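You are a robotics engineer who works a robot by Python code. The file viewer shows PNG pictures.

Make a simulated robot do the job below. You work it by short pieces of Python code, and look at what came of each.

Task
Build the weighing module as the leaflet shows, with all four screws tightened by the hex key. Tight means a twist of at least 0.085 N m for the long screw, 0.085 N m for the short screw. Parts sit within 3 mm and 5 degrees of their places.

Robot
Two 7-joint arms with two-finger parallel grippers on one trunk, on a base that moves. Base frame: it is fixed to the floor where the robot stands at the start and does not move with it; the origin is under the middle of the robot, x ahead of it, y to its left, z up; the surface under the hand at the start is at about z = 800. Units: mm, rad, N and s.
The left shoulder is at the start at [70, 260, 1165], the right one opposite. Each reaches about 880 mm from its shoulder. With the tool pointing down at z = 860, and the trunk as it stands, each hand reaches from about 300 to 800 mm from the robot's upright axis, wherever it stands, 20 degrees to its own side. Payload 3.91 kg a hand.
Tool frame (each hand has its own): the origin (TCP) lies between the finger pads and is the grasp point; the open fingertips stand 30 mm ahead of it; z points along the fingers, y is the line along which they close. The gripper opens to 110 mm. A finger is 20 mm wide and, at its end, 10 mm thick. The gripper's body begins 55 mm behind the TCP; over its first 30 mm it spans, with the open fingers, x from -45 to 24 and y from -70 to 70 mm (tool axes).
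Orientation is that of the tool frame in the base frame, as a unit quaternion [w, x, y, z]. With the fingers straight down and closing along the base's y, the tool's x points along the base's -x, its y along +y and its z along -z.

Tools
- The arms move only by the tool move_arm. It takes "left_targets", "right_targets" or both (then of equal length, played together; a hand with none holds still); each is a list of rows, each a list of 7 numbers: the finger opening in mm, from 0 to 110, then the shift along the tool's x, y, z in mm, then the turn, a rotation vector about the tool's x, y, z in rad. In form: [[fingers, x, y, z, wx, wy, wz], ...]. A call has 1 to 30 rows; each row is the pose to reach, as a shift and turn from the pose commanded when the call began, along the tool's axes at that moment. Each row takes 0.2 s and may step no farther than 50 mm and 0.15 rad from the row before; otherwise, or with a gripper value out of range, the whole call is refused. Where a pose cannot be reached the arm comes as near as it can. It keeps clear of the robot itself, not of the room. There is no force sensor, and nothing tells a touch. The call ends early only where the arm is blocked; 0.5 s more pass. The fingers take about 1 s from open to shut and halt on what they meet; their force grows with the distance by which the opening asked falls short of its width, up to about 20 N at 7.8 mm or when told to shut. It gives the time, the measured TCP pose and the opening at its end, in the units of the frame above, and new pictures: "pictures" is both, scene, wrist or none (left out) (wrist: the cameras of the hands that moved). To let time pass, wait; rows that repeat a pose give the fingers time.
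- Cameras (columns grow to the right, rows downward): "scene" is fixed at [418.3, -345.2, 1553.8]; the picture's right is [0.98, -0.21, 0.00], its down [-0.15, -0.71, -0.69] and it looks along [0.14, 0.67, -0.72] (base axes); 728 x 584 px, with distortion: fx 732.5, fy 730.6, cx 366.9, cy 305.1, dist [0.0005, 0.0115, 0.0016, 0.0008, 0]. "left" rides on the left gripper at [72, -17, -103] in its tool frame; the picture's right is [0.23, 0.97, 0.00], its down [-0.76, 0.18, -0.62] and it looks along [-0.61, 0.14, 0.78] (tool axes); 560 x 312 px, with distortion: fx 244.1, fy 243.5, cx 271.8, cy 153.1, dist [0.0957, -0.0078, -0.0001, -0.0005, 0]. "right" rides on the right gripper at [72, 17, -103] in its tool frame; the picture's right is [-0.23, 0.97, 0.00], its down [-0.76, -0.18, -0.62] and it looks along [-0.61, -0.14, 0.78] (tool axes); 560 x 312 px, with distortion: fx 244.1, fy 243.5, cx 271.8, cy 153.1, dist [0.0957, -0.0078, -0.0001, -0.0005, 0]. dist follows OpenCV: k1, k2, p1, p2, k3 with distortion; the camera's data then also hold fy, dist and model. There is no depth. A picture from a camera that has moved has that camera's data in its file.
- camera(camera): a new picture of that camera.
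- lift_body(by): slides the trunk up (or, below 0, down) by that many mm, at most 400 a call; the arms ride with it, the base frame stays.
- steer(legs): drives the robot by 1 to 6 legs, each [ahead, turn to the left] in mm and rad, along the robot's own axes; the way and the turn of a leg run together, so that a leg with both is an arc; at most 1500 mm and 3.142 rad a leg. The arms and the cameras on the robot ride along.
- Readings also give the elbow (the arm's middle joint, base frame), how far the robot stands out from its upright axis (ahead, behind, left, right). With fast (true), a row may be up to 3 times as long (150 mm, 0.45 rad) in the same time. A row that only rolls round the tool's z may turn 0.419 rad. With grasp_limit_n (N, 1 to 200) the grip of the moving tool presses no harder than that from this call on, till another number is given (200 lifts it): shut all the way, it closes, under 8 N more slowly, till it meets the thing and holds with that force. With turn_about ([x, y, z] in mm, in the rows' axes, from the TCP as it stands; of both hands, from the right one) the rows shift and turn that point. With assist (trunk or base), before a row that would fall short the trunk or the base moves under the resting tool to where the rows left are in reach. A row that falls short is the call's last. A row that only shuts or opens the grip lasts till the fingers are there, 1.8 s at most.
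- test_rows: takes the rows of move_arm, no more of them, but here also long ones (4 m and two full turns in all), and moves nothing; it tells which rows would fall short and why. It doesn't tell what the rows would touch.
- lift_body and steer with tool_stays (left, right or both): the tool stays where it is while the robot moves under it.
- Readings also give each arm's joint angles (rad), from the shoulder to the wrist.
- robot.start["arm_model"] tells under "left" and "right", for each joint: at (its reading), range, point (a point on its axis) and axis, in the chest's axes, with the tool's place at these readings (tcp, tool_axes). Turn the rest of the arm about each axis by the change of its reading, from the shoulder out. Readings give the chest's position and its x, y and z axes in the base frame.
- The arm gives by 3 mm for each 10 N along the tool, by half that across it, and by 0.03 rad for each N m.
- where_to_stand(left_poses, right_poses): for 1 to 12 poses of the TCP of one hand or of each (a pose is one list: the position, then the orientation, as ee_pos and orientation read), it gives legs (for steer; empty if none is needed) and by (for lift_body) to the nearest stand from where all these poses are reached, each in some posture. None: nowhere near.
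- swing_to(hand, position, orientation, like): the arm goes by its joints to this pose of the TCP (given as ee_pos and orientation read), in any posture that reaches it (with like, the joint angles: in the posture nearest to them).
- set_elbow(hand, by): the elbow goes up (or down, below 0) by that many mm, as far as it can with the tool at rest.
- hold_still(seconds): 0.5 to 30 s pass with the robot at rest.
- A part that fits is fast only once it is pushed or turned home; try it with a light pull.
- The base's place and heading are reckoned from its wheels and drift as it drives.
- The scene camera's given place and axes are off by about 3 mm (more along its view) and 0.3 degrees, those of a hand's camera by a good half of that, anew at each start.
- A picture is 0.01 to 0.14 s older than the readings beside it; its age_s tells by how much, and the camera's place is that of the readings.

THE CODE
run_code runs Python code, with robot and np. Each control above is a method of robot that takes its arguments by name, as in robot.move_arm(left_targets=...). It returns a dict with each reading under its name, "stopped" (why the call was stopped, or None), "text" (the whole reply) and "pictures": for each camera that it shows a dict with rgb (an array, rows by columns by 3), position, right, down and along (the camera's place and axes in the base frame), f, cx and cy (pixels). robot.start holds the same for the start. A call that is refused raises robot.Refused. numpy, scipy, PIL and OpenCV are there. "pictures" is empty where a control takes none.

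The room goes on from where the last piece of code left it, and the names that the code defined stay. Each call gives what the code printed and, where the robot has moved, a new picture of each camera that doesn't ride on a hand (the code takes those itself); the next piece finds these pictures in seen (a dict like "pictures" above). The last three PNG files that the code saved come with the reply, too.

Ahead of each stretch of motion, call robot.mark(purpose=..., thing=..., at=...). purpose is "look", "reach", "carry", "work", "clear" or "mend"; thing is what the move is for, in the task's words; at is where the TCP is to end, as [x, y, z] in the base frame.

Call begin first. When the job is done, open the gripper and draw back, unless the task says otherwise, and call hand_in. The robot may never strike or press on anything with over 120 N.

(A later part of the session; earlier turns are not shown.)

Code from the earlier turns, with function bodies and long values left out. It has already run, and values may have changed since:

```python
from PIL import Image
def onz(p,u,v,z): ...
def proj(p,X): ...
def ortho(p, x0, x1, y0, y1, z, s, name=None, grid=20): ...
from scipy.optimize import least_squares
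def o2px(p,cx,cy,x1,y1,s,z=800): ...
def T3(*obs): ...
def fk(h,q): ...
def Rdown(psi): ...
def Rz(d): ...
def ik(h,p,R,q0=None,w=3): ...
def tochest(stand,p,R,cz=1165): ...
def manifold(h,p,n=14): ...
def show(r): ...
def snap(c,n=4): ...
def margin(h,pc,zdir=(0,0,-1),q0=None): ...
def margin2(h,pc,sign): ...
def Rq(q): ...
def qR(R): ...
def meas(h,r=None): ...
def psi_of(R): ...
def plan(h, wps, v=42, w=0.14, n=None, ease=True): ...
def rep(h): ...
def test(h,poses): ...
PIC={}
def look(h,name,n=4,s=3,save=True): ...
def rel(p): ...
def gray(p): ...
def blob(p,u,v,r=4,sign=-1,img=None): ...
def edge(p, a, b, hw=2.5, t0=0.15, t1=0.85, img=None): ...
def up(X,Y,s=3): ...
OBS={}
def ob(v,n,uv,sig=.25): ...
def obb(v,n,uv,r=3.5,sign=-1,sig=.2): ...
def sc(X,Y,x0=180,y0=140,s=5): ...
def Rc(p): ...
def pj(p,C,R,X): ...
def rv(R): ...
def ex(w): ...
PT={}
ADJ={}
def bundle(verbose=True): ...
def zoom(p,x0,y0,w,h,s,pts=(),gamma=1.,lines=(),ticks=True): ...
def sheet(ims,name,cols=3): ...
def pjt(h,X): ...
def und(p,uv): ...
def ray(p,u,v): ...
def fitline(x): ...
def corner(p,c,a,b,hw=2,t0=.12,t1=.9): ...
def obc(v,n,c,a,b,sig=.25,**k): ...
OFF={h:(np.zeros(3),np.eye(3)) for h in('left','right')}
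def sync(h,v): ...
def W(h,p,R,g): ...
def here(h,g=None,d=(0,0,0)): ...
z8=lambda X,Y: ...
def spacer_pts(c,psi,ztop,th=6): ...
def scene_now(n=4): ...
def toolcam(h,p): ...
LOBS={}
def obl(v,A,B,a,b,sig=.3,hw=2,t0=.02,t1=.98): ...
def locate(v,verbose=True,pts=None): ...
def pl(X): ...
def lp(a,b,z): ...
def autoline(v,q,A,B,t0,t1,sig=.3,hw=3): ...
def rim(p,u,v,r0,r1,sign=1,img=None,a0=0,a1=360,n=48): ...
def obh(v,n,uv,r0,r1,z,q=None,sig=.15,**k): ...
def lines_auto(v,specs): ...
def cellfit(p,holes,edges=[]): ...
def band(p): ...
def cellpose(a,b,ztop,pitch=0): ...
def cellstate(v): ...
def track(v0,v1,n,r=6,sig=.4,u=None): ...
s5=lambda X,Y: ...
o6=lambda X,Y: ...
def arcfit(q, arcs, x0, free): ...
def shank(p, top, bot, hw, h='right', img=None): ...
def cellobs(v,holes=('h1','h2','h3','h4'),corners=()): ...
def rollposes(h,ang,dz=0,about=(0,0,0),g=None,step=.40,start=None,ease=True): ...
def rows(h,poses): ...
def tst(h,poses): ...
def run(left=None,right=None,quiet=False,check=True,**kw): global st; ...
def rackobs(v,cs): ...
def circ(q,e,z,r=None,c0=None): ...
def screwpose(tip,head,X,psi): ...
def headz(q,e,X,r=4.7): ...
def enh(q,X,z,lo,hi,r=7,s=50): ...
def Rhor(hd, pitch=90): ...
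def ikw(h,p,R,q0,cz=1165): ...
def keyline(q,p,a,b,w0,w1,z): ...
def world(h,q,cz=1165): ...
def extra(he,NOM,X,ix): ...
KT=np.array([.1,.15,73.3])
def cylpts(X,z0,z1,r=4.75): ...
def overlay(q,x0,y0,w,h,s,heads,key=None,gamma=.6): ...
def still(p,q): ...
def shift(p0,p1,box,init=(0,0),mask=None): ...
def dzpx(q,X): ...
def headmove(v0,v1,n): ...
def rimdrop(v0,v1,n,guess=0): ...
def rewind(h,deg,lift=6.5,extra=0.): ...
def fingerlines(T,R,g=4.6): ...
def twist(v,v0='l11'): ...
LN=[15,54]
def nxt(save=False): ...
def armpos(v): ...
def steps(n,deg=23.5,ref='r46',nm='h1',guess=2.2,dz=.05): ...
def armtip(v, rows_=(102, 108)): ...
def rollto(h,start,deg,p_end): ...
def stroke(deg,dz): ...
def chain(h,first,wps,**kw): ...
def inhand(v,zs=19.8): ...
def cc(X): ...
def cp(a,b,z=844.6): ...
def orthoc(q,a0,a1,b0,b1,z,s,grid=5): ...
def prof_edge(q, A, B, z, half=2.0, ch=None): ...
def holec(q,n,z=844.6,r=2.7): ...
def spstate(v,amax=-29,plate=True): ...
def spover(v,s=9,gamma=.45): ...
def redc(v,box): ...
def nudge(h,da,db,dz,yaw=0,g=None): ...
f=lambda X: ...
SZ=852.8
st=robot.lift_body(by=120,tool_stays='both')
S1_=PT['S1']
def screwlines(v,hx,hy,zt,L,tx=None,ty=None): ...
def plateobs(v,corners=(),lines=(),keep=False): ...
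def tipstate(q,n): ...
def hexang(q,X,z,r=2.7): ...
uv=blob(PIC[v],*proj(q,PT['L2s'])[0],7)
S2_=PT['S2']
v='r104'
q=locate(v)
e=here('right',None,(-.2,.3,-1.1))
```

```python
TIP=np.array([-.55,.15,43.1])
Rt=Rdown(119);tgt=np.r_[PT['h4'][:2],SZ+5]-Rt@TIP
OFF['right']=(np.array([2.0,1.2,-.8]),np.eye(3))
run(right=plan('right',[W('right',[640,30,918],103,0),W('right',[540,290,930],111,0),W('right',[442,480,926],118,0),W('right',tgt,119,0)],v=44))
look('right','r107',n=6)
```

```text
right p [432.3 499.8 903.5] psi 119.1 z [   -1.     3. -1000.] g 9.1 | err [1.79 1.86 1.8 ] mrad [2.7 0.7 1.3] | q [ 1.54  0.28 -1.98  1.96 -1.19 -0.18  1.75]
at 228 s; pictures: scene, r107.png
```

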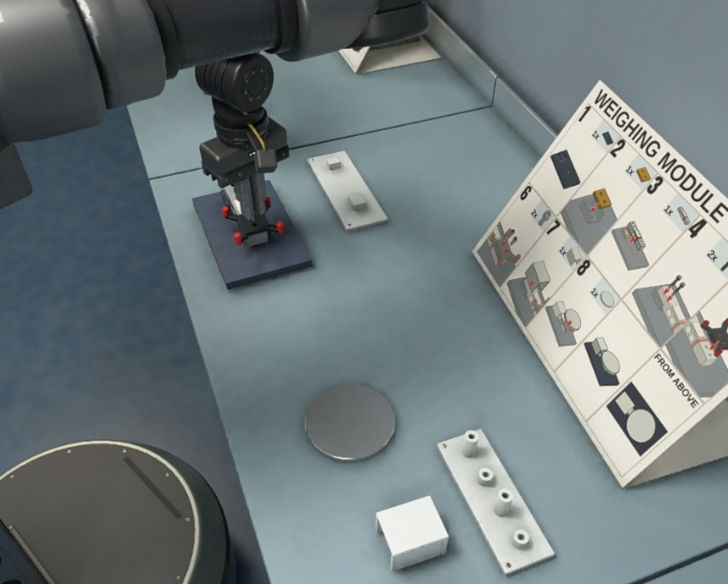

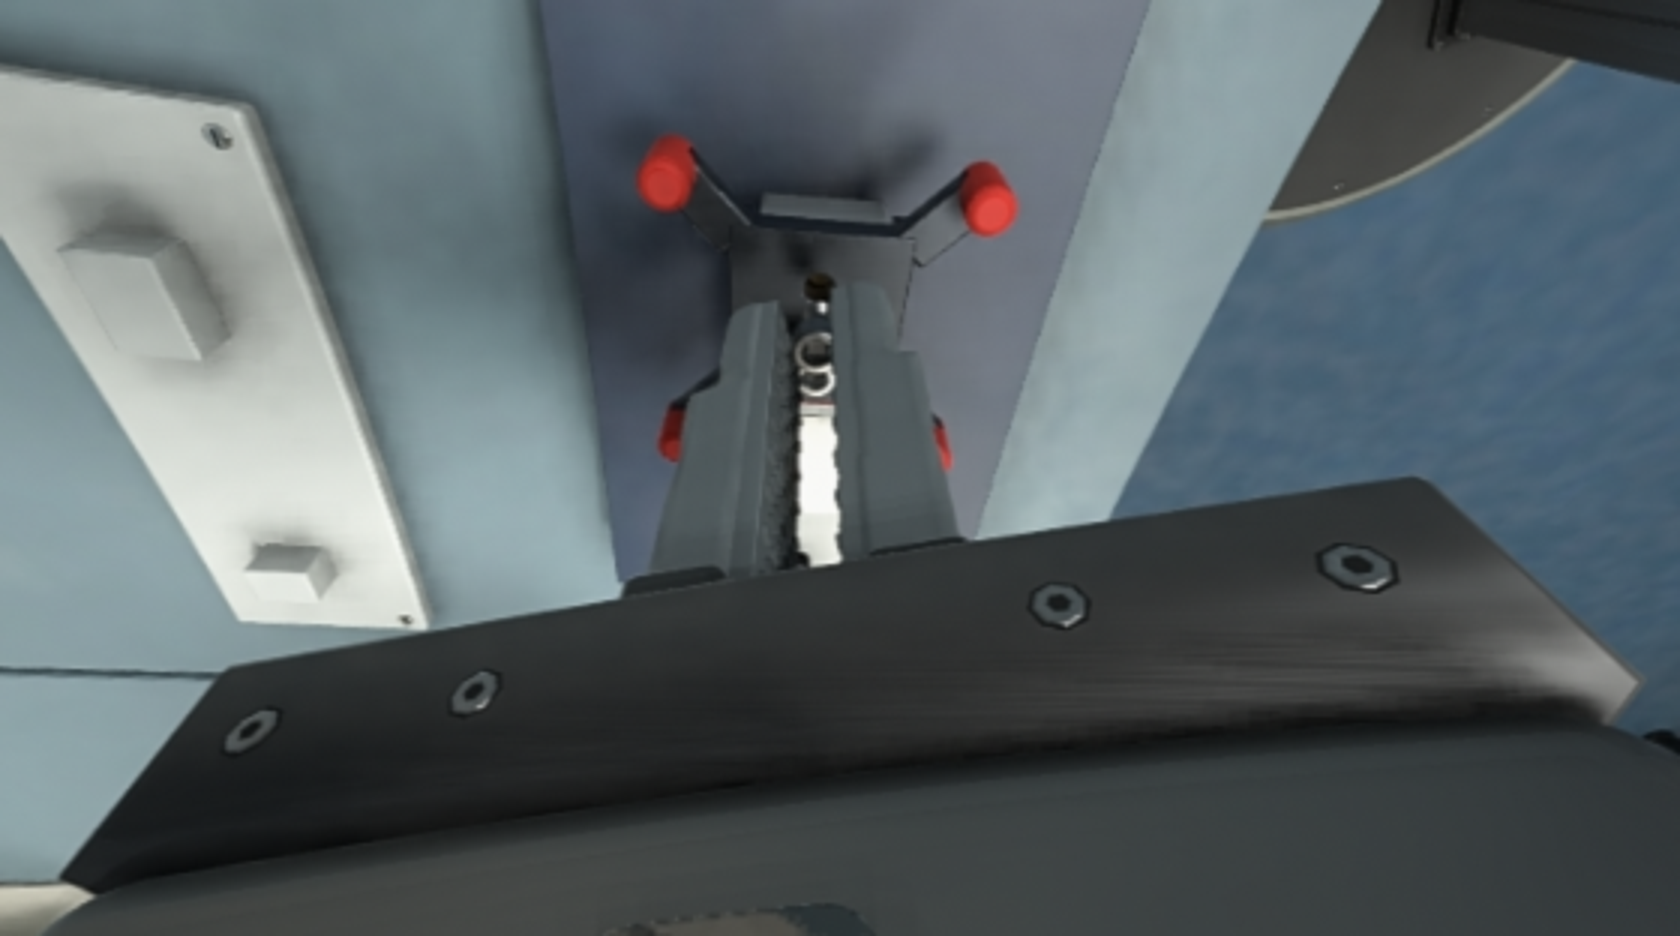

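```python
q=plateobs('r107',[],[('plD','plA',.2,.8,.4),('plC','plB',.15,.8,.4)])
e=rim(PIC['r107'],273,96,3.5,7,sign=1,a0=150,a1=380,n=24);c4,r_,e_=circ(q,e,SZ,r=3.6,c0=(273,96));print(cc(c4),e_)
T,R=q['tcp'];print('tip',cc(T+R@TIP),'rel hole',cc(T+R@TIP)-cc(c4))
sheet([zoom(q,255,85,34,50,16,gamma=.6),zoom(q,255,85,34,50,16,gamma=.6,lines=screwlines('r107',-.55,.15,25.2,10.3)+[proj(q,cylpts(c4,SZ,0,3.6)[0]),proj(q,cylpts(PT['h3'],861.5,0,4.75)[0])],pts=e)],'s2_95.png',2)
```

```text
r107 TCP [432.73 500.67 902.88] psi 119.01 zax [    0.11     3.14 -1000.  ] vs reading [ 0.43  0.87 -0.62] res {'L0': (0.3, -0.05), 'L1': (-0.01, -0.34), 'L2': (-0.05, 0.62), 'L3': (-0.67, -0.27)}
[  9.2    0.13 852.8 ] 0.06035891237045177
tip [  7.36   0.71 859.78] rel hole [-1.84  0.58  6.98]
at 228 s; pictures: s2_95.png
```

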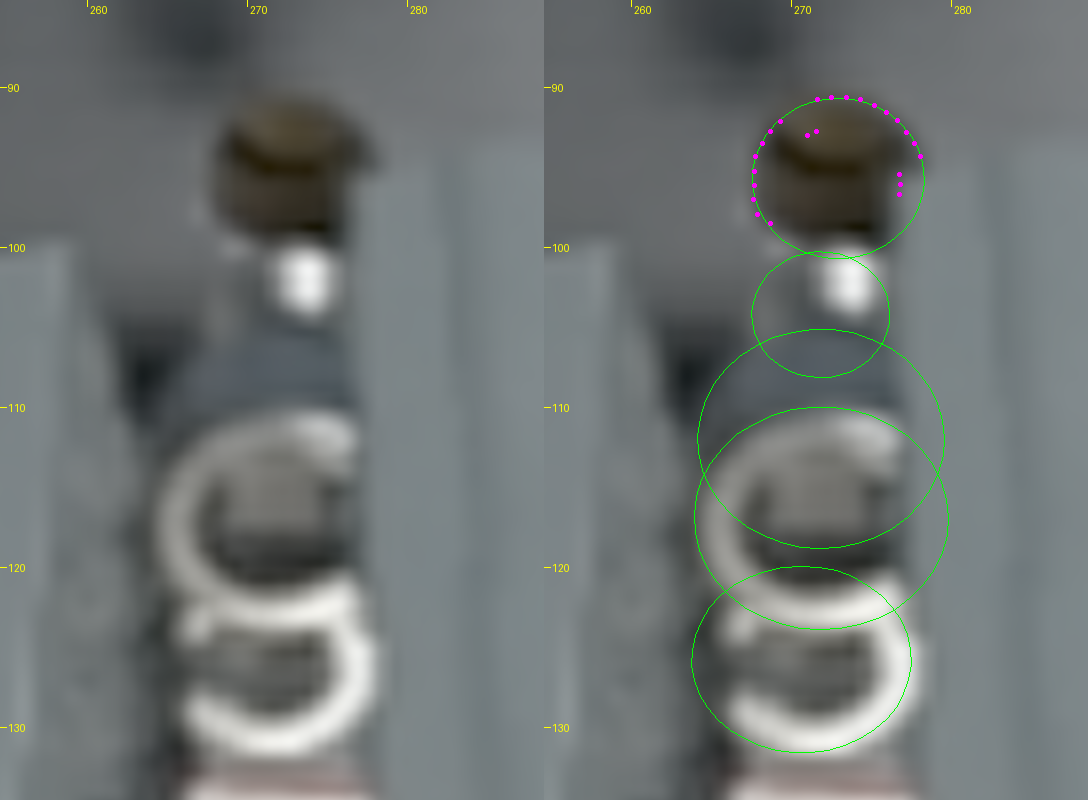

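```python
run(right=[nudge('right',1.5,-.7,-2.5),nudge('right',1.75,-.8,-5.5)])
look('right','r108',n=6,save=False)
q=plateobs('r108',[],[('plD','plA',.2,.8,.4),('plC','plB',.15,.8,.4)])
uv=proj(q,c4)[0];e=rim(PIC['r108'],*uv,3.5,7,sign=1,a0=185,a1=320,n=20);c4b,r_,e_=circ(q,e,SZ,r=3.6,c0=uv);print(cc(c4b),e_)
T,R=q['tcp'];print('tip',cc(T+R@TIP),'rel hole',cc(T+R@TIP)-cc(c4b))
print([ (v,redc(v,(205,38,240,80)),redc(v,(313,48,348,90))) for v in('r107','r108')])
sheet([zoom(q,255,85,34,50,16,gamma=.6),zoom(q,255,85,34,50,16,gamma=.6,lines=screwlines('r108',-.55,.15,25.2,10.3)+[proj(q,cylpts(c4b,SZ,0,3.6)[0]),proj(q,cylpts(PT['h3'],861.5,0,4.75)[0])],pts=e)],'s2_96.png',2)
```

```text
right p [432.  499.3 896.5] psi 119.1 z [   -1.     3. -1000.] g 9.1 | err [1.93 3.23 0.3 ] mrad [2.7 0.7 1.3] | q [ 1.52  0.28 -1.98  1.96 -1.19 -0.2   1.74]
r108 TCP [431.52 499.43 896.99] psi 118.96 zax [  -0.23    3.27 -999.99] vs reading [-0.48  0.13  0.49] res {'L0': (0.34, 0.01), 'L1': (-0.01, -0.31), 'L2': (0.25, 0.38), 'L3': (-0.58, -0.42)}
[  9.8   -0.27 852.8 ] 0.15104037200594322
tip [  8.33  -0.73 853.9 ] rel hole [-1.47 -0.45  1.1 ]
[('r107', array([222.28,  57.71, 438.45]), array([328.68,  66.42, 393.78])), ('r108', array([217.93,  64.68, 468.98]), array([326.91,  73.44, 416.63]))]
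at 229 s; pictures: scene, s2_96.png
```

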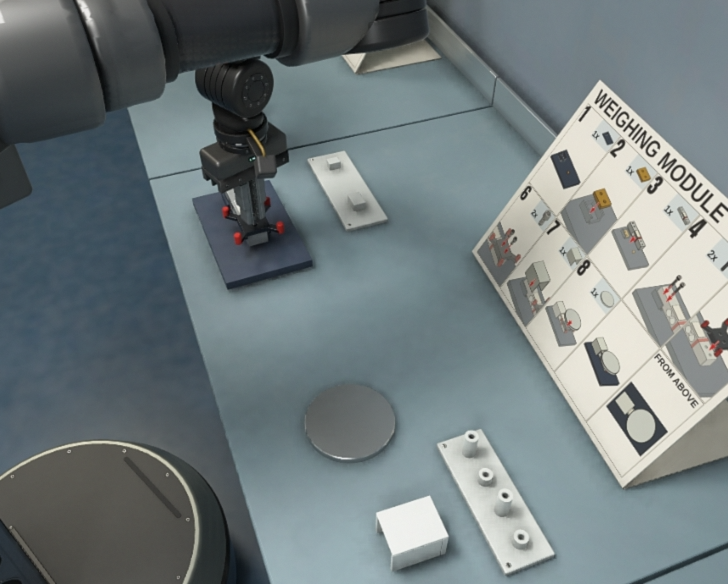

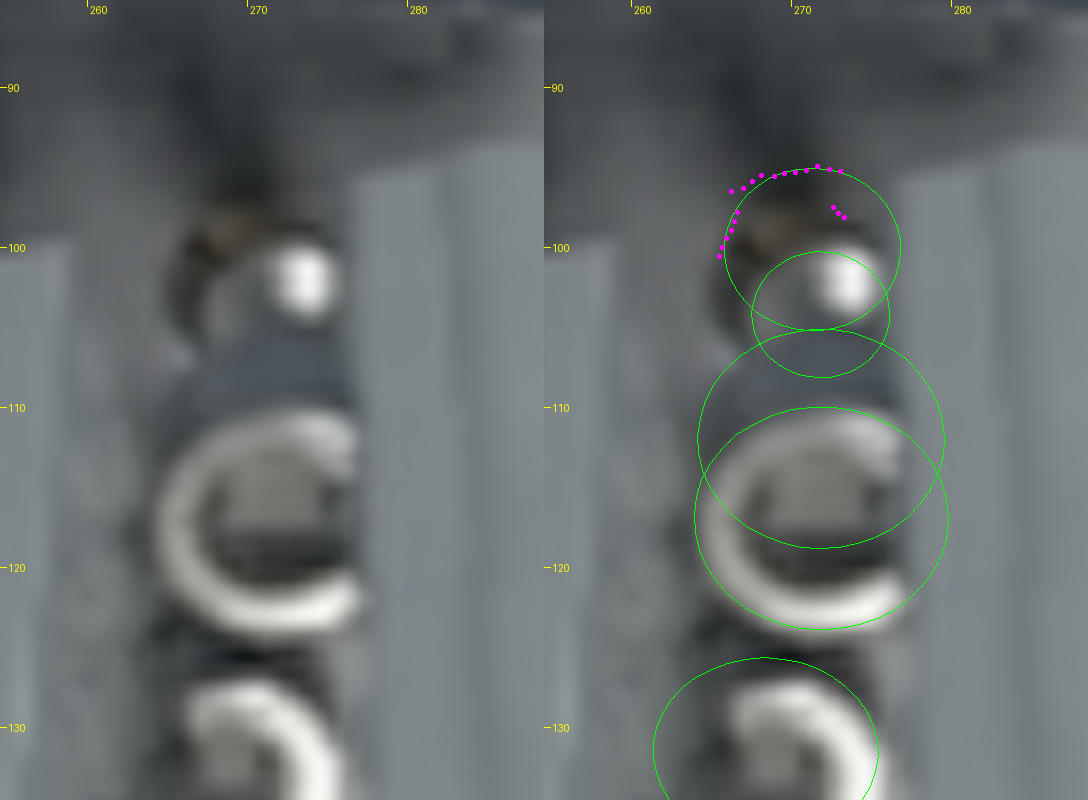

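```python
def padrel(v0,v1,b0,b1,z=864.):
    q0=ADJ[v0];X=[onz(q0,*redc(v0,b)[:2],z) for b in b0];U=[redc(v1,b)[:2] for b in b1]
    def f(d):
        q=dict(q0);q['position']=q0['position']+d;return (proj(q,X)-U).ravel()
    o=least_squares(f,np.zeros(3));return o.x,o.fun
bx=[(205,38,240,80),(313,48,348,90)]
d,res=padrel('r107','r108',bx,[(200,44,238,88),(310,54,346,96)]);print(d,res)
T,R=ADJ['r107']['tcp'];rel_=cc(T+d+R@TIP)-cc(c4);print(rel_)
q=dict(ADJ['r108']);q0=ADJ['r107'];q.update({k:q0[k] for k in('right','down','along')});q['position']=q0['position']+d
zoom(q,255,85,34,55,16,gamma=.6,lines=screwlines('r108',-.55,.15,25.2,10.3)+[proj(q,cylpts(c4,SZ,0,3.6)[0]),proj(q,cylpts(PT['h3'],861.5,0,4.75)[0])]).save('s2_97.png')
```

```text
[-1.16 -2.18 -5.83] [ 0.   -0.03 -0.    0.03]
[ 0.08 -0.98  1.15]
at 229 s; pictures: s2_97.png
```

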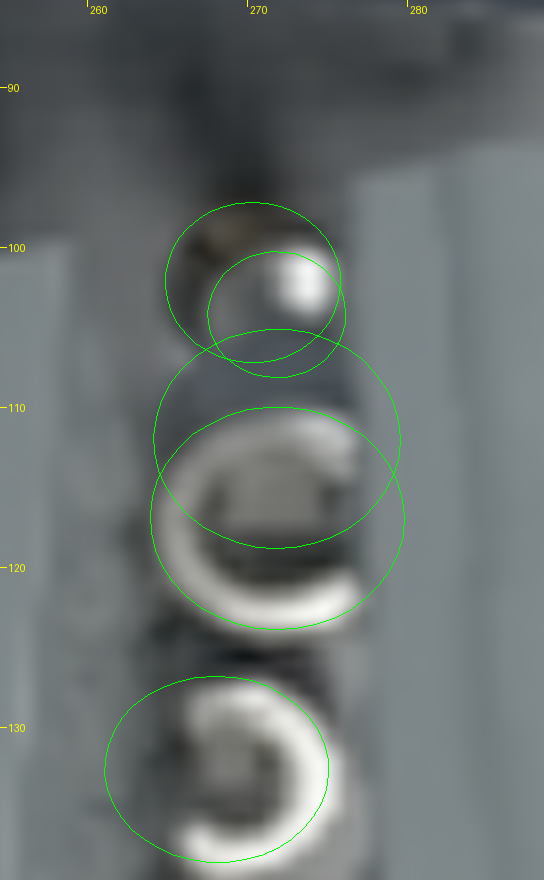

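```python
run(right=[nudge('right',0,.45,-2),nudge('right',0,.45,-6),nudge('right',0,.45,-9.6)])
look('right','r109',n=6,save=False)
d,res=padrel('r107','r109',bx,[(196,50,238,98),(310,60,352,106)]);print(d,res)
print(cc(T+d+R@TIP)-cc(c4),shift(PIC['r108'],PIC['r109'],(264,108,277,125)))
sheet([zoom(PIC[v],255,85,34,60,15,gamma=.6) for v in('r108','r109')],'s2_98.png',2)
```

```text
right p [432.4 498.5 888.7] psi 119.1 z [    0.     4. -1000.] g 9.2 | err [1.89 2.35 2.1 ] mrad [ 4.5 -0.3  1.3] | q [ 1.51  0.28 -1.99  1.94 -1.18 -0.22  1.73]
[  0.37  -2.03 -14.11] [-0.08  0.87  0.06 -0.89]
[ 0.22  0.55 -7.13] [0.08 0.58]
at 230 s; pictures: scene, s2_98.png
```

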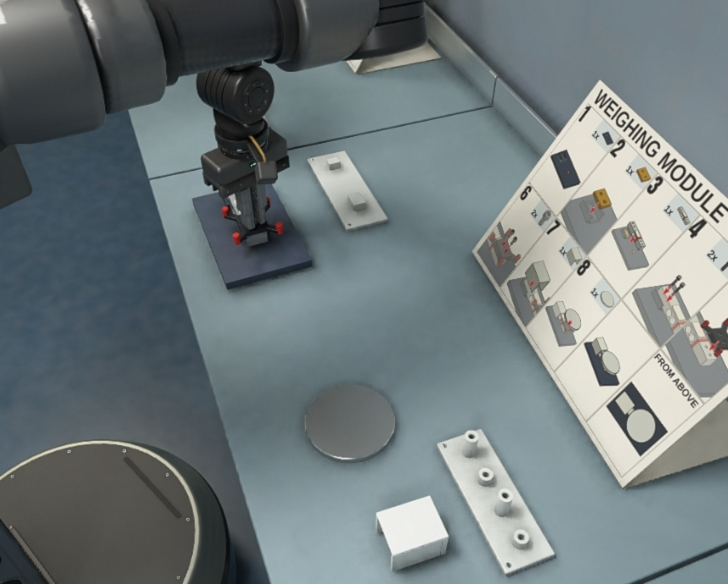

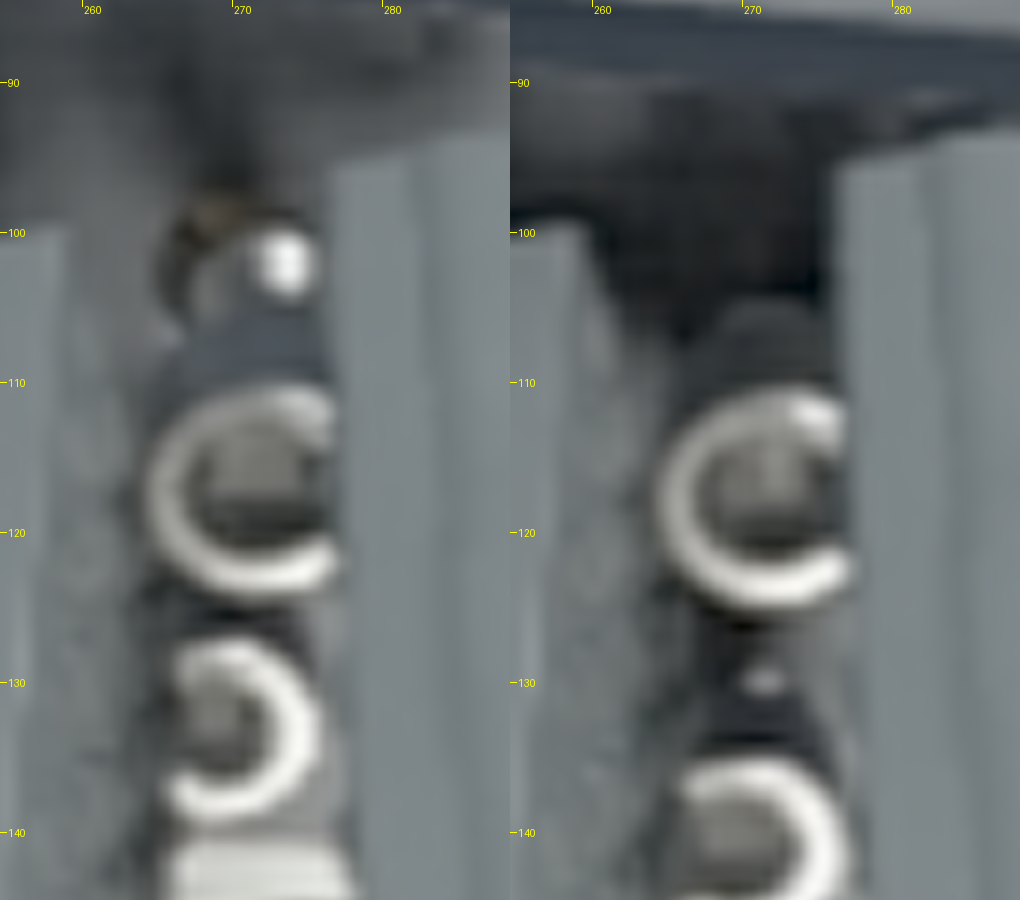

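```python
look('right','r109',n=16,save=False)
q=plateobs('r109',[],[('plD','plA',.25,.8,.4),('plC','plB',.2,.75,.4)])
for v in('r107','r108','r109'):
    qq=ADJ[v];out=[]
    for s in(1,-1):
        u=proj(qq,cp(31,31*s,864))[0];b=(int(u[0])-20,int(u[1])-24,int(u[0])+20,int(u[1])+24);c=redc(v,b);out.append((cc(onz(qq,*c[:2],864))[:2],c[2]))
    print(v,out)
sheet([zoom(PIC[v],190,35,170,130,5,gamma=.6) for v in('r108','r109')],'s2_99.png',2)
sheet([zoom(PIC[v],258,98,26,32,22,gamma=.45) for v in('r108','r109','r100b')],'s2_100.png',3)
```

```text
r109 TCP [431.94 498.61 888.39] psi 118.97 zax [   1.11    4.27 -999.99] vs reading [-0.46  0.11 -0.31] res {'L0': (0.11, -0.08), 'L1': (1.39, -0.96), 'L2': (-0.4, -0.27)}
r107 [(array([34.59, 30.65]), 438.45), (array([ 34.82, -29.48]), 393.78)]
r108 [(array([33.69, 30.74]), 468.98), (array([ 33.89, -29.36]), 416.63)]
r109 [(array([34.99, 29.38]), 512.83), (array([ 34.28, -30.57]), 456.48)]
at 230 s; pictures: s2_99.png, s2_100.png
```

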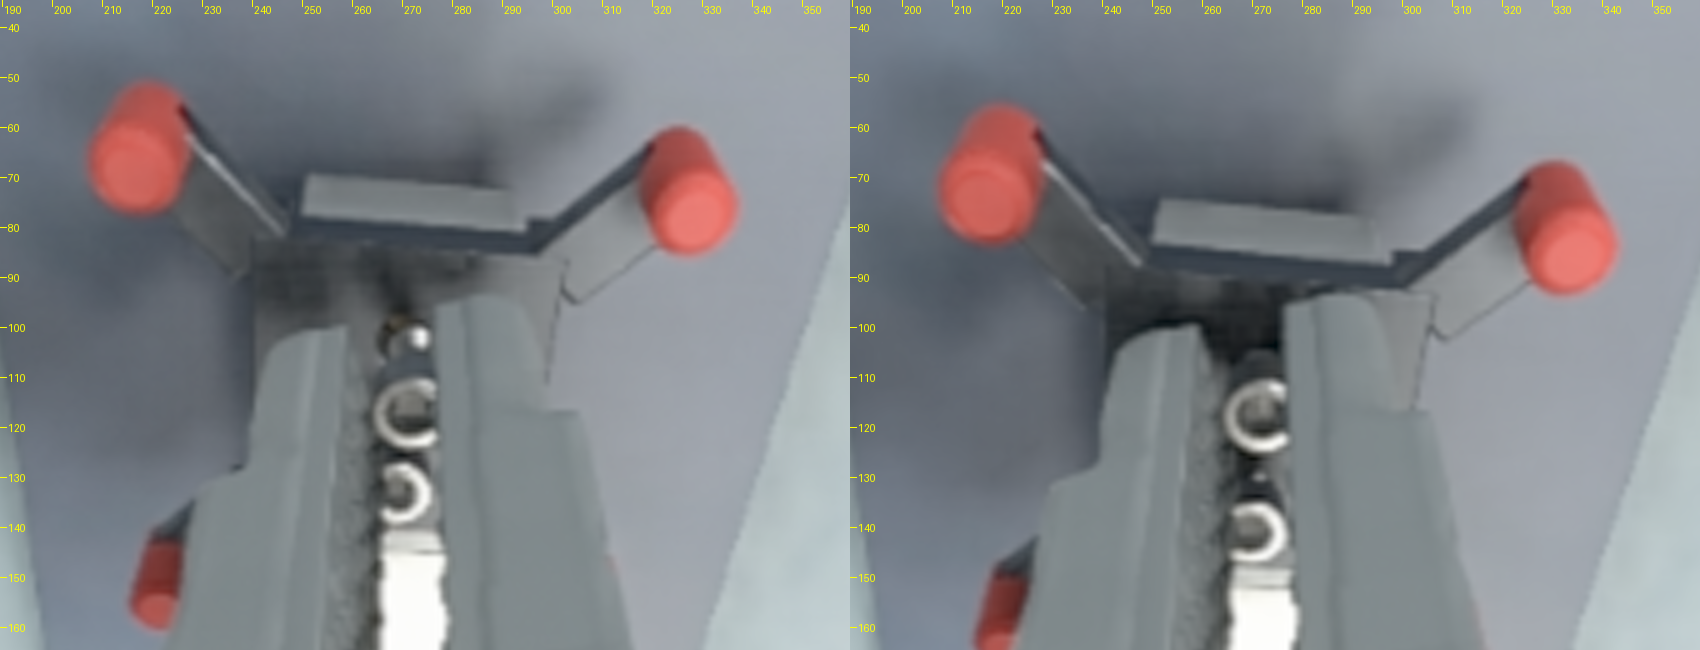

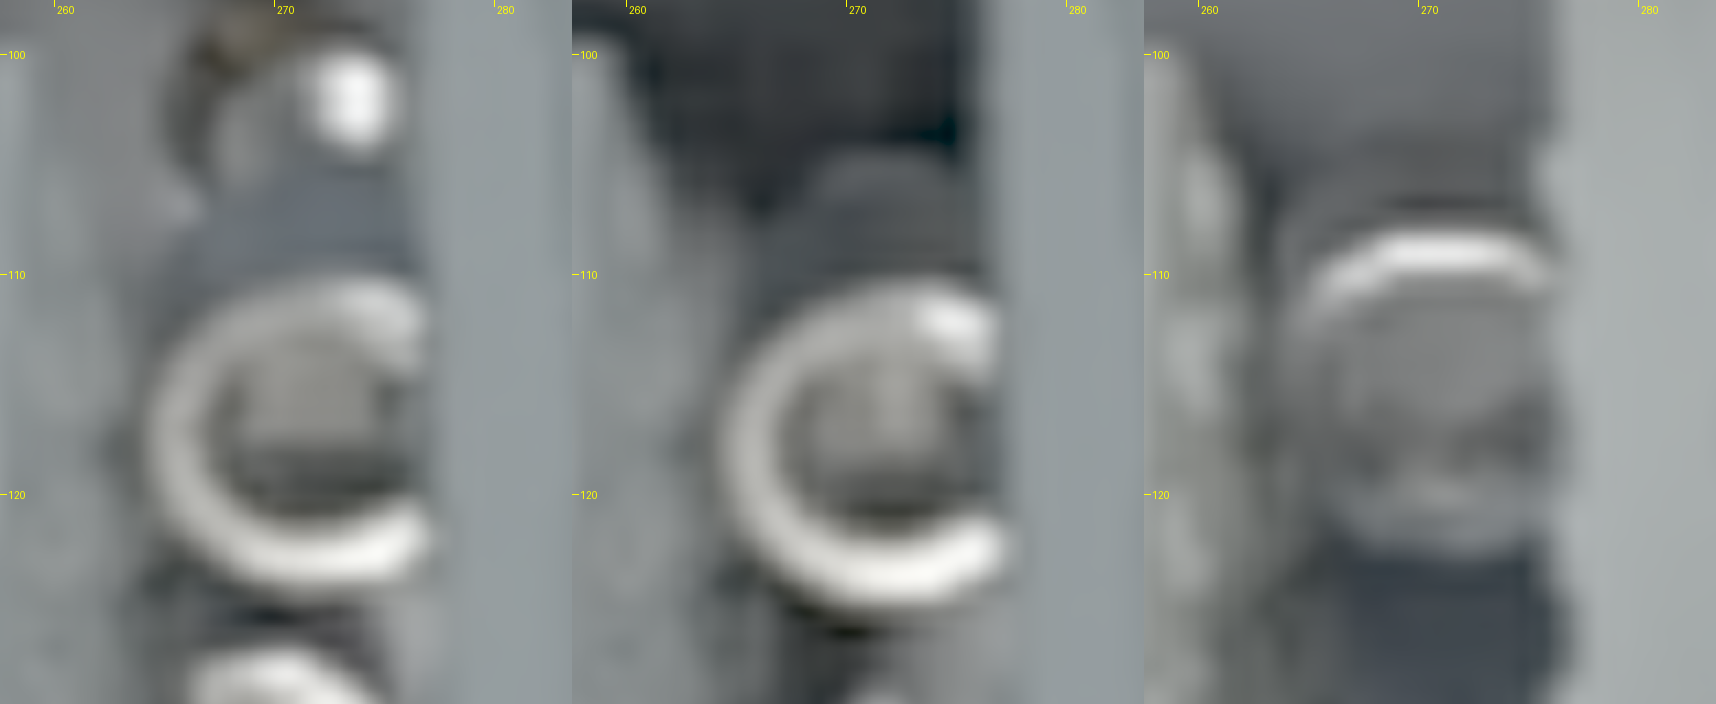

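```python
def endface(v,cL,cR):
    p=PIC[v];a=corner(p,np.array(cL),np.array(cL)+[30,2.2],np.array(cL)+[-1,7.5],hw=2);b=corner(p,np.array(cR),np.array(cR)+[-30,-2.2],np.array(cR)+[1,7.5],hw=2);return a,b
for v,cL,cR in(('r107',(254.3,64.3),(293.3,67)),('r108',(251,69.2),(293.5,72.5)),('r109',(251.7,74),(295.5,77))):
    a,b=endface(v,cL,cR);qq=ADJ[v];A_=cc(onz(qq,*a,822.6));B_=cc(onz(qq,*b,822.6));T,R=qq['tcp'];tp=cc(T+R@TIP)
    m=(A_+B_)/2;print(v,a,b,A_[:2],B_[:2],'tip rel cell hole',np.round([tp[0]-(m[0]-9.8),tp[1]-m[1]],2),'z',round(tp[2],1))
```

```text
r107 [253.83  64.01] [293.1   66.76] [18.39 14.88] [ 18.84 -14.12] tip rel cell hole [-1.46  0.32] z 859.8
r108 [251.07  69.29] [291.96  72.82] [17.55 15.03] [ 17.46 -14.68] tip rel cell hole [ 0.62 -0.9 ] z 853.9
r109 [251.78  74.17] [294.69  78.13] [18.24 14.34] [ 17.96 -15.76] tip rel cell hole [0.88 0.3 ] z 845.3
at 230 s; pictures: none, as the robot has not moved
```

```python
robot.mark(purpose='work',thing='short screw',at=[432,499.3,888.])
run(right=rollposes('right',np.radians(38),dz=.5,about=(TIP[0],TIP[1],0),step=.25))
look('right','r110',n=6,save=False)
run(right=[here('right',None,(0,0,4.5))])
look('right','r111',n=6,save=False)
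print([(v,redc(v,(150,60,215,125)),redc(v,(240,5,310,65))) for v in('r110','r111')])
sheet([zoom(PIC[v],150,0,200,160,4,gamma=.6) for v in('r110','r111')],'s2_101.png',2)
```

```text
right p [431.8 498.4 888.8] psi 81.2 z [   -6.     0. -1000.] g 9.1 | err [1.63 2.4  2.7 ] mrad [0.4 5.6 4.2] | q [ 1.46  0.29 -1.93  1.93 -1.23 -0.23  2.36]
right p [431.9 498.5 888.9] psi 81.1 z [  -10.    -3. -1000.] g 9.1 | err [ 1.73  2.5  -1.7 ] mrad [-3.5 10.2  1.4] | q [ 1.46  0.29 -1.93  1.93 -1.24 -0.22  2.36]
[('r110', array([206.66, 108.86, 377.49]), array([299.63,  49.82, 501.58])), ('r111', array([206.65, 108.99, 375.56]), array([299.54,  49.73, 500.95]))]
at 231 s; pictures: scene, s2_101.png
```

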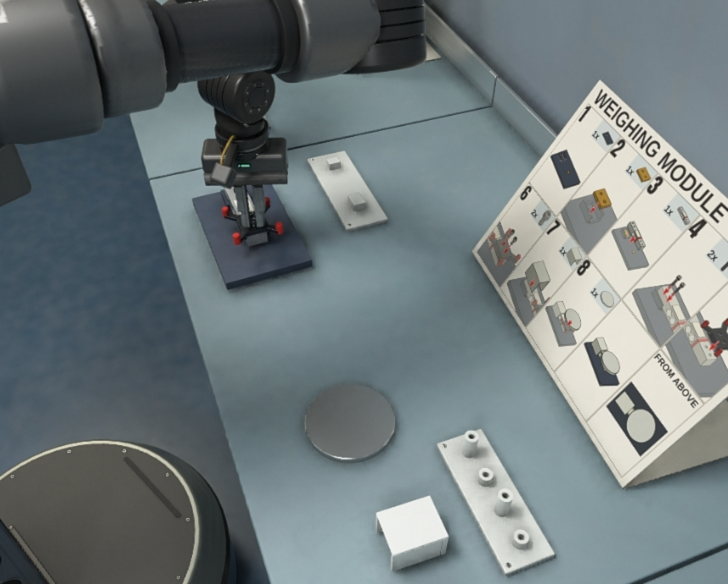

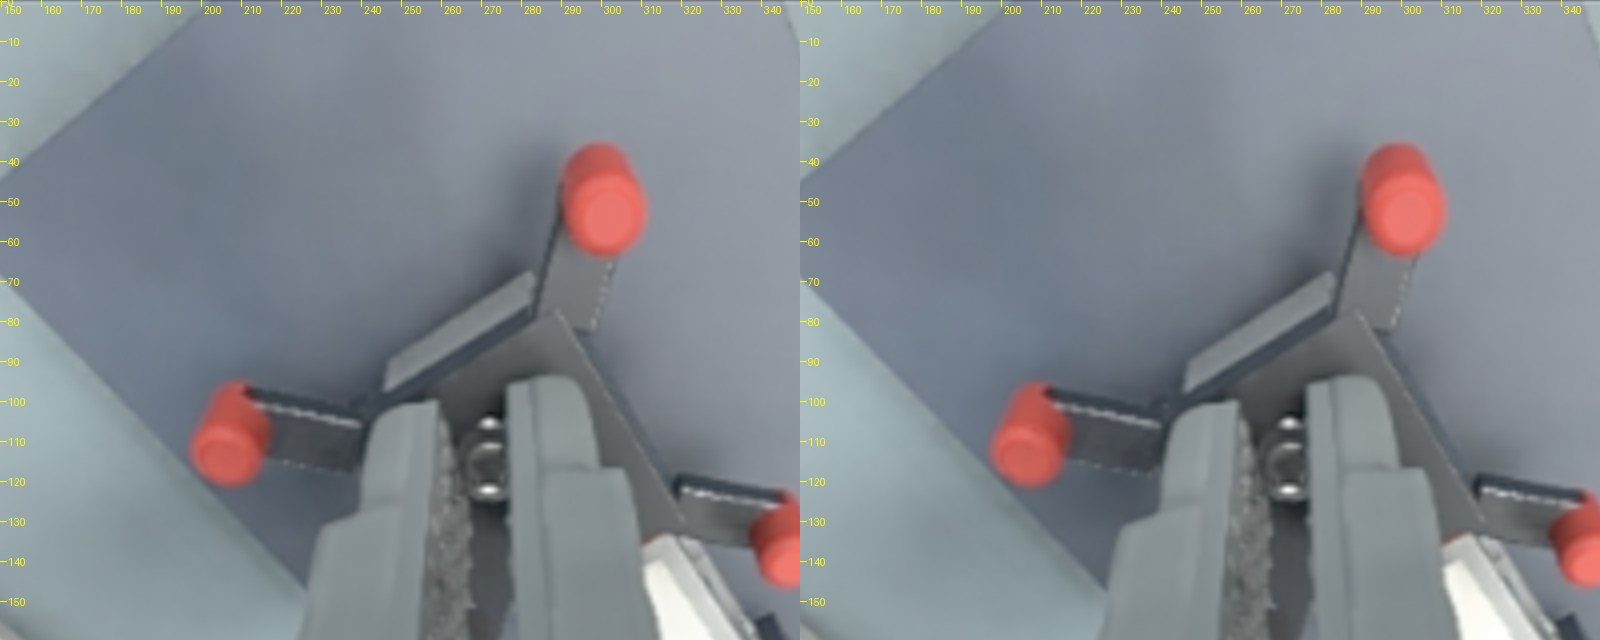

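```python
robot.mark(purpose='clear',thing='short screw',at=[468,316,900.])
e=here('right',None,(0,0,-2.2))
run(right=[(e[0],e[1],22)],quiet=True)
OFF['left']=(np.array([.5,-.3,-.5]),np.eye(3))
Rp=plan('right',[here('right',24,(0,0,26)),W('right',[445,440,925],118,40),W('right',[462,345,912],170,58),W('right',[468,316,900],191,66)],n=18)
k3=np.r_[PT['h3'][:2],865.5]-Rdown(358.5)@KT
Lp=plan('left',[W('left',[402,668,1000],262,0),W('left',[413,600,985],310,0),W('left',[426,527,956],350,0),W('left',k3,358.5,0)],n=18)
for h,P_ in(('left',Lp),('right',Rp)):
    A=[here(h)]+P_;print(h,max(np.linalg.norm(b[0]-a[0]) for a,b in zip(A[:-1],A[1:])),max(np.linalg.norm(rv(a[1].T@b[1])) for a,b in zip(A[:-1],A[1:])))
print([int(np.linalg.norm((a[0]-b[0])[:2])) for a,b in zip(Lp,Rp)])
full=Lp[1::2]+rollposes('left',np.radians(322),start=Lp[-1])
print(tst('left',full))
k4=np.r_[PT['h4'][:2],856.]-Rdown(350)@KT;s4=W('left',k4,350,0)
print(tst('left',Lp[2::3]+[s4]+rollposes('left',np.radians(312),start=s4)))
```

```text
left 15.484094963934504 0.12679308088145713
right 22.746780827950943 0.11803110846227893
[185, 185, 190, 197, 206, 212, 214, 214, 215, 216, 217, 217, 215, 212, 208, 206, 205, 206]
left hand would fall short: row 7, 8, 9, 10, 11, 12, 13, 14, 15, 16, 17, 18, 19, 20, 21, 22, 23, 24 (row 7: the arm would meet the other arm; short by 32.0 mm and 0.262 rad; the last pose is in reach with the trunk moved by -300.0 mm; with assist the robot looks for a place from which the rows are in reach)
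left hand would fall short: row 5, 6, 7, 8, 9, 10, 11, 12, 13, 14, 15, 16, 17, 18, 19, 20, 21, 22 (row 5: the arm would meet the other arm; short by 47.0 mm and 0.401 rad; no clear posture reaches the last pose from here; with assist the robot looks for a place from which the rows are in reach)
at 232 s; pictures: scene
```

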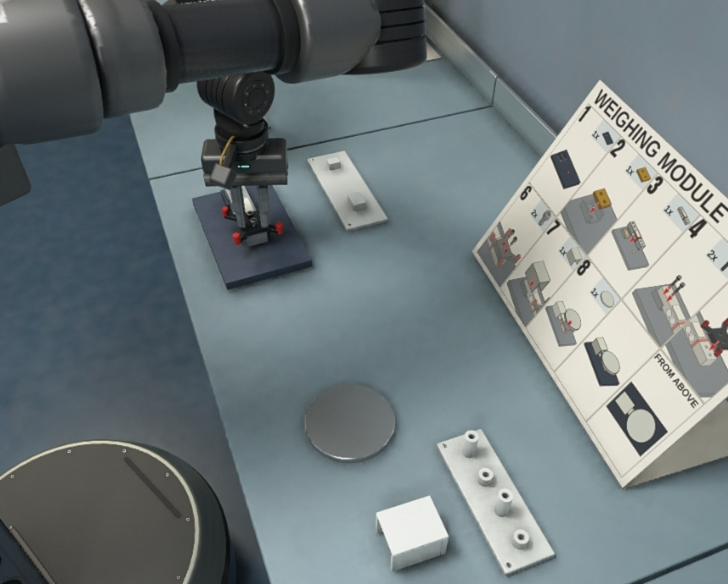

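```python
def tst2(Lp,Rp):
    n=max(len(Lp),len(Rp));Lp=Lp+[Lp[-1]]*(n-len(Lp));Rp=Rp+[Rp[-1]]*(n-len(Rp))
    return robot.test_rows(left_targets=rows('left',Lp),right_targets=rows('right',Rp))['text']
print(tst2(Lp,Rp))
print(tst2(Lp[1::2]+rollposes('left',np.radians(322),start=Lp[-1]),Rp[1::2]))
print(tst2(Lp[1::2]+[s4]+rollposes('left',np.radians(312),start=s4),Rp[1::2]))
```

```text
every row is in reach
every row is in reach
every row is in reach
at 232 s; pictures: scene
```

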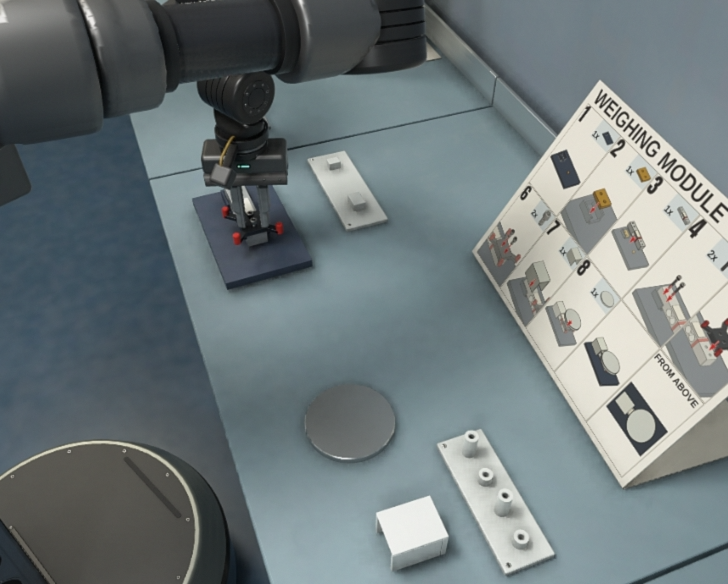

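```python
robot.mark(purpose='reach',thing='short screw',at=[float(x) for x in k3])
run(left=Lp,right=Rp)
LN[:]=[48,111];l,r=nxt();print(l,r,armpos(l))
Image.fromarray(PIC[l]['rgb']).resize((560*3,312*3),Image.BICUBIC).save('l49.png');Image.fromarray(PIC[r]['rgb']).resize((560*3,312*3),Image.BICUBIC).save('r112.png')
```

```text
left p [428.1 515.3 940.8] psi -1.6 z [   -2.    -2. -1000.] g 4.5 | err [-0.13 -2.05  1.5 ] mrad [-2.   2.  -1.8] | q [ 1.59 -0.3  -1.9   1.41 -1.24  0.07  2.68]
right p [468.9 317.1 900.4] psi -169.3 z [   -4.     2. -1000.] g 66.4 | err [ 2.9  2.3 -0.4] mrad [ 1.6  4.2 -5.8] | q [ 1.59  0.77 -2.16  2.31 -1.11 -0.36  0.29]
l49 r112 [-5.97  6.92]
at 237 s; pictures: scene, l49.png, r112.png
```

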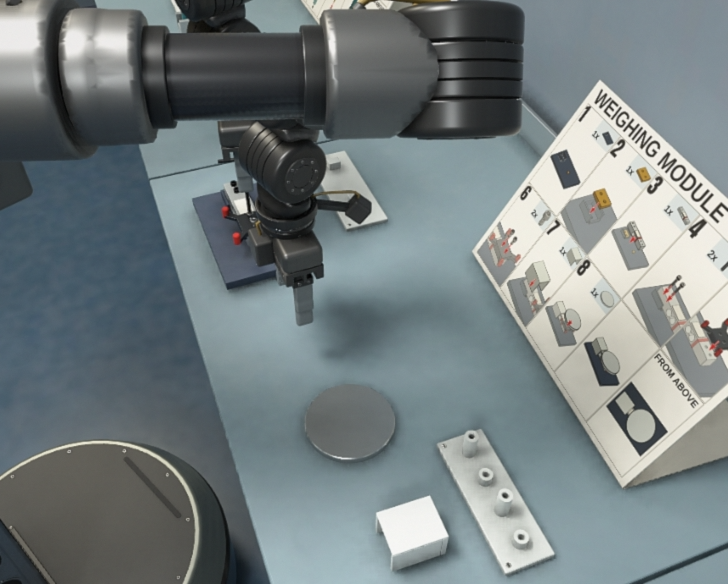

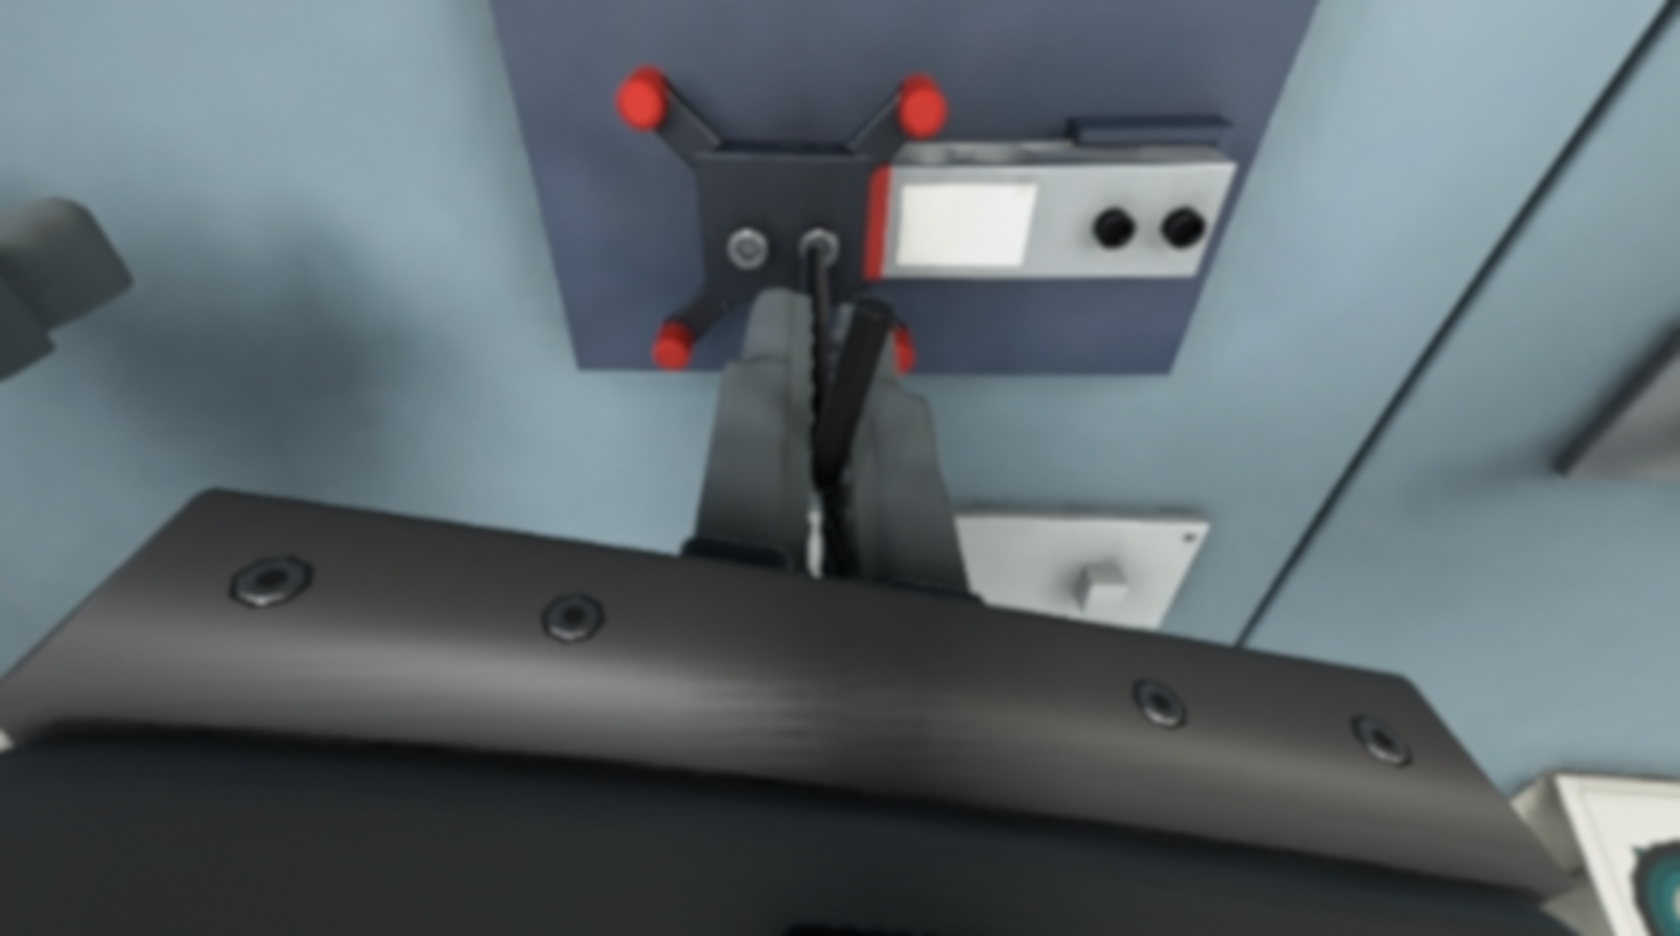

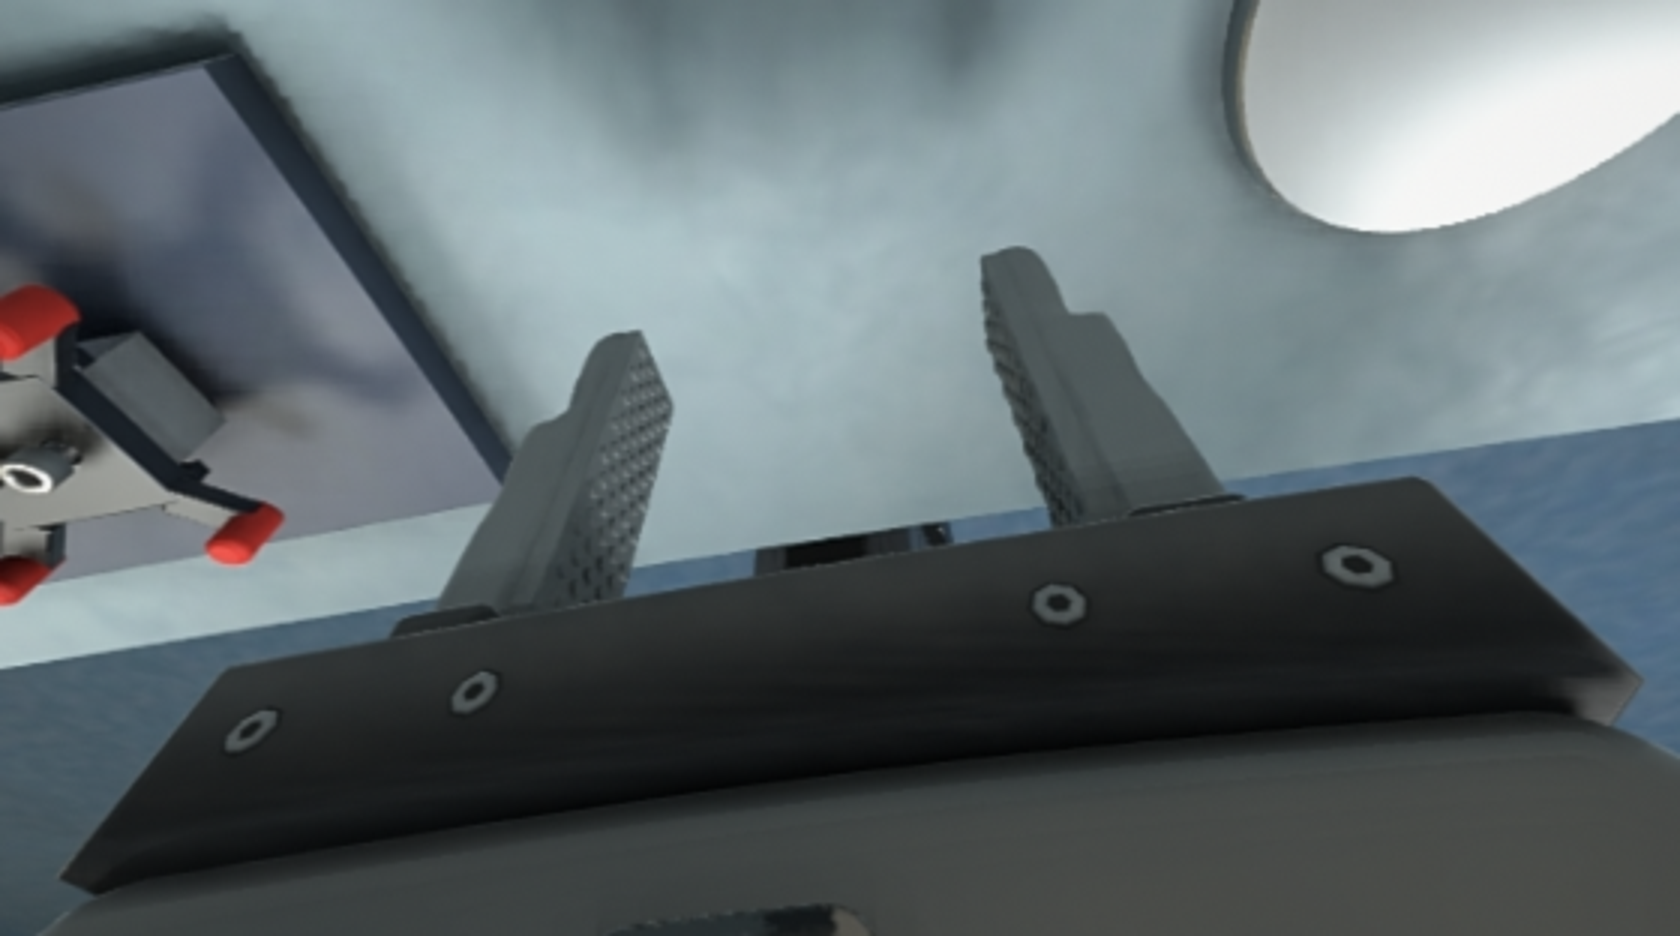

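```python
look('left','l49',n=10,save=False)
q=plateobs('l49',[('plC',12,90),('plB',60,50)],[('cL0','cL1',0,.5,.3),('cR0','cR1',0,.55,.3),('bA0','bA1',.1,.9,.3),('plD','plC',.3,.7,.5)])
def ring(q,uv,z,a0=0,a1=360):
    e=rim(q,*uv,4.3,8,sign=-1,a0=a0,a1=a1,n=36);c,r,e_=circ(q,e,z,r=None if a1-a0>300 else 4.8,c0=uv);return c,r,e_
c4=ring(q,(249,82.7),862.5);c3=ring(q,(272.7,82.3),861.7,160,380);print(cc(c4[0]),c4[1:],cc(c3[0]),c3[1:])
T,R=q['tcp'];print('key tip',cc(T+R@KT))
sheet([zoom(q,238,68,50,40,14,gamma=.7),zoom(q,238,68,50,40,14,gamma=.7,lines=[proj(q,cylpts(PT['h3'],861.7,0,4.8)[0]),proj(q,cylpts(PT['h4'],862.5,0,4.8)[0]),proj(q,cylpts(T+R@KT,(T+R@KT)[2],0,2.6)[0])]),zoom(PIC['l36'],238,68,50,40,14,gamma=.7)],'k3_102.png',3)
```

```text
l49 plC [-1.29 -0.79]
l49 plB [-0.39 -1.52]
l49 TCP [428.34 516.09 940.6 ] psi -1.51 zax [   -0.4      0.01 -1000.  ] vs reading [ 0.24  0.79 -0.2 ] res {'plC': (0.33, -0.13), 'plB': (-0.01, 0.44), 'L0': (0.36, -0.04), 'L1': (-0.16, -0.07), 'L2': (-0.23, 0.06), 'L3': (0.15, 0.32)}
[  8.98   0.01 862.5 ] (5.055827546049279, 0.056800901465054565) [ -9.28  -0.32 861.7 ] (5.026834674330199, 0.14418925928624482)
key tip [ -8.18  -0.42 867.3 ]
at 237 s; pictures: none, as the robot has not moved
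```

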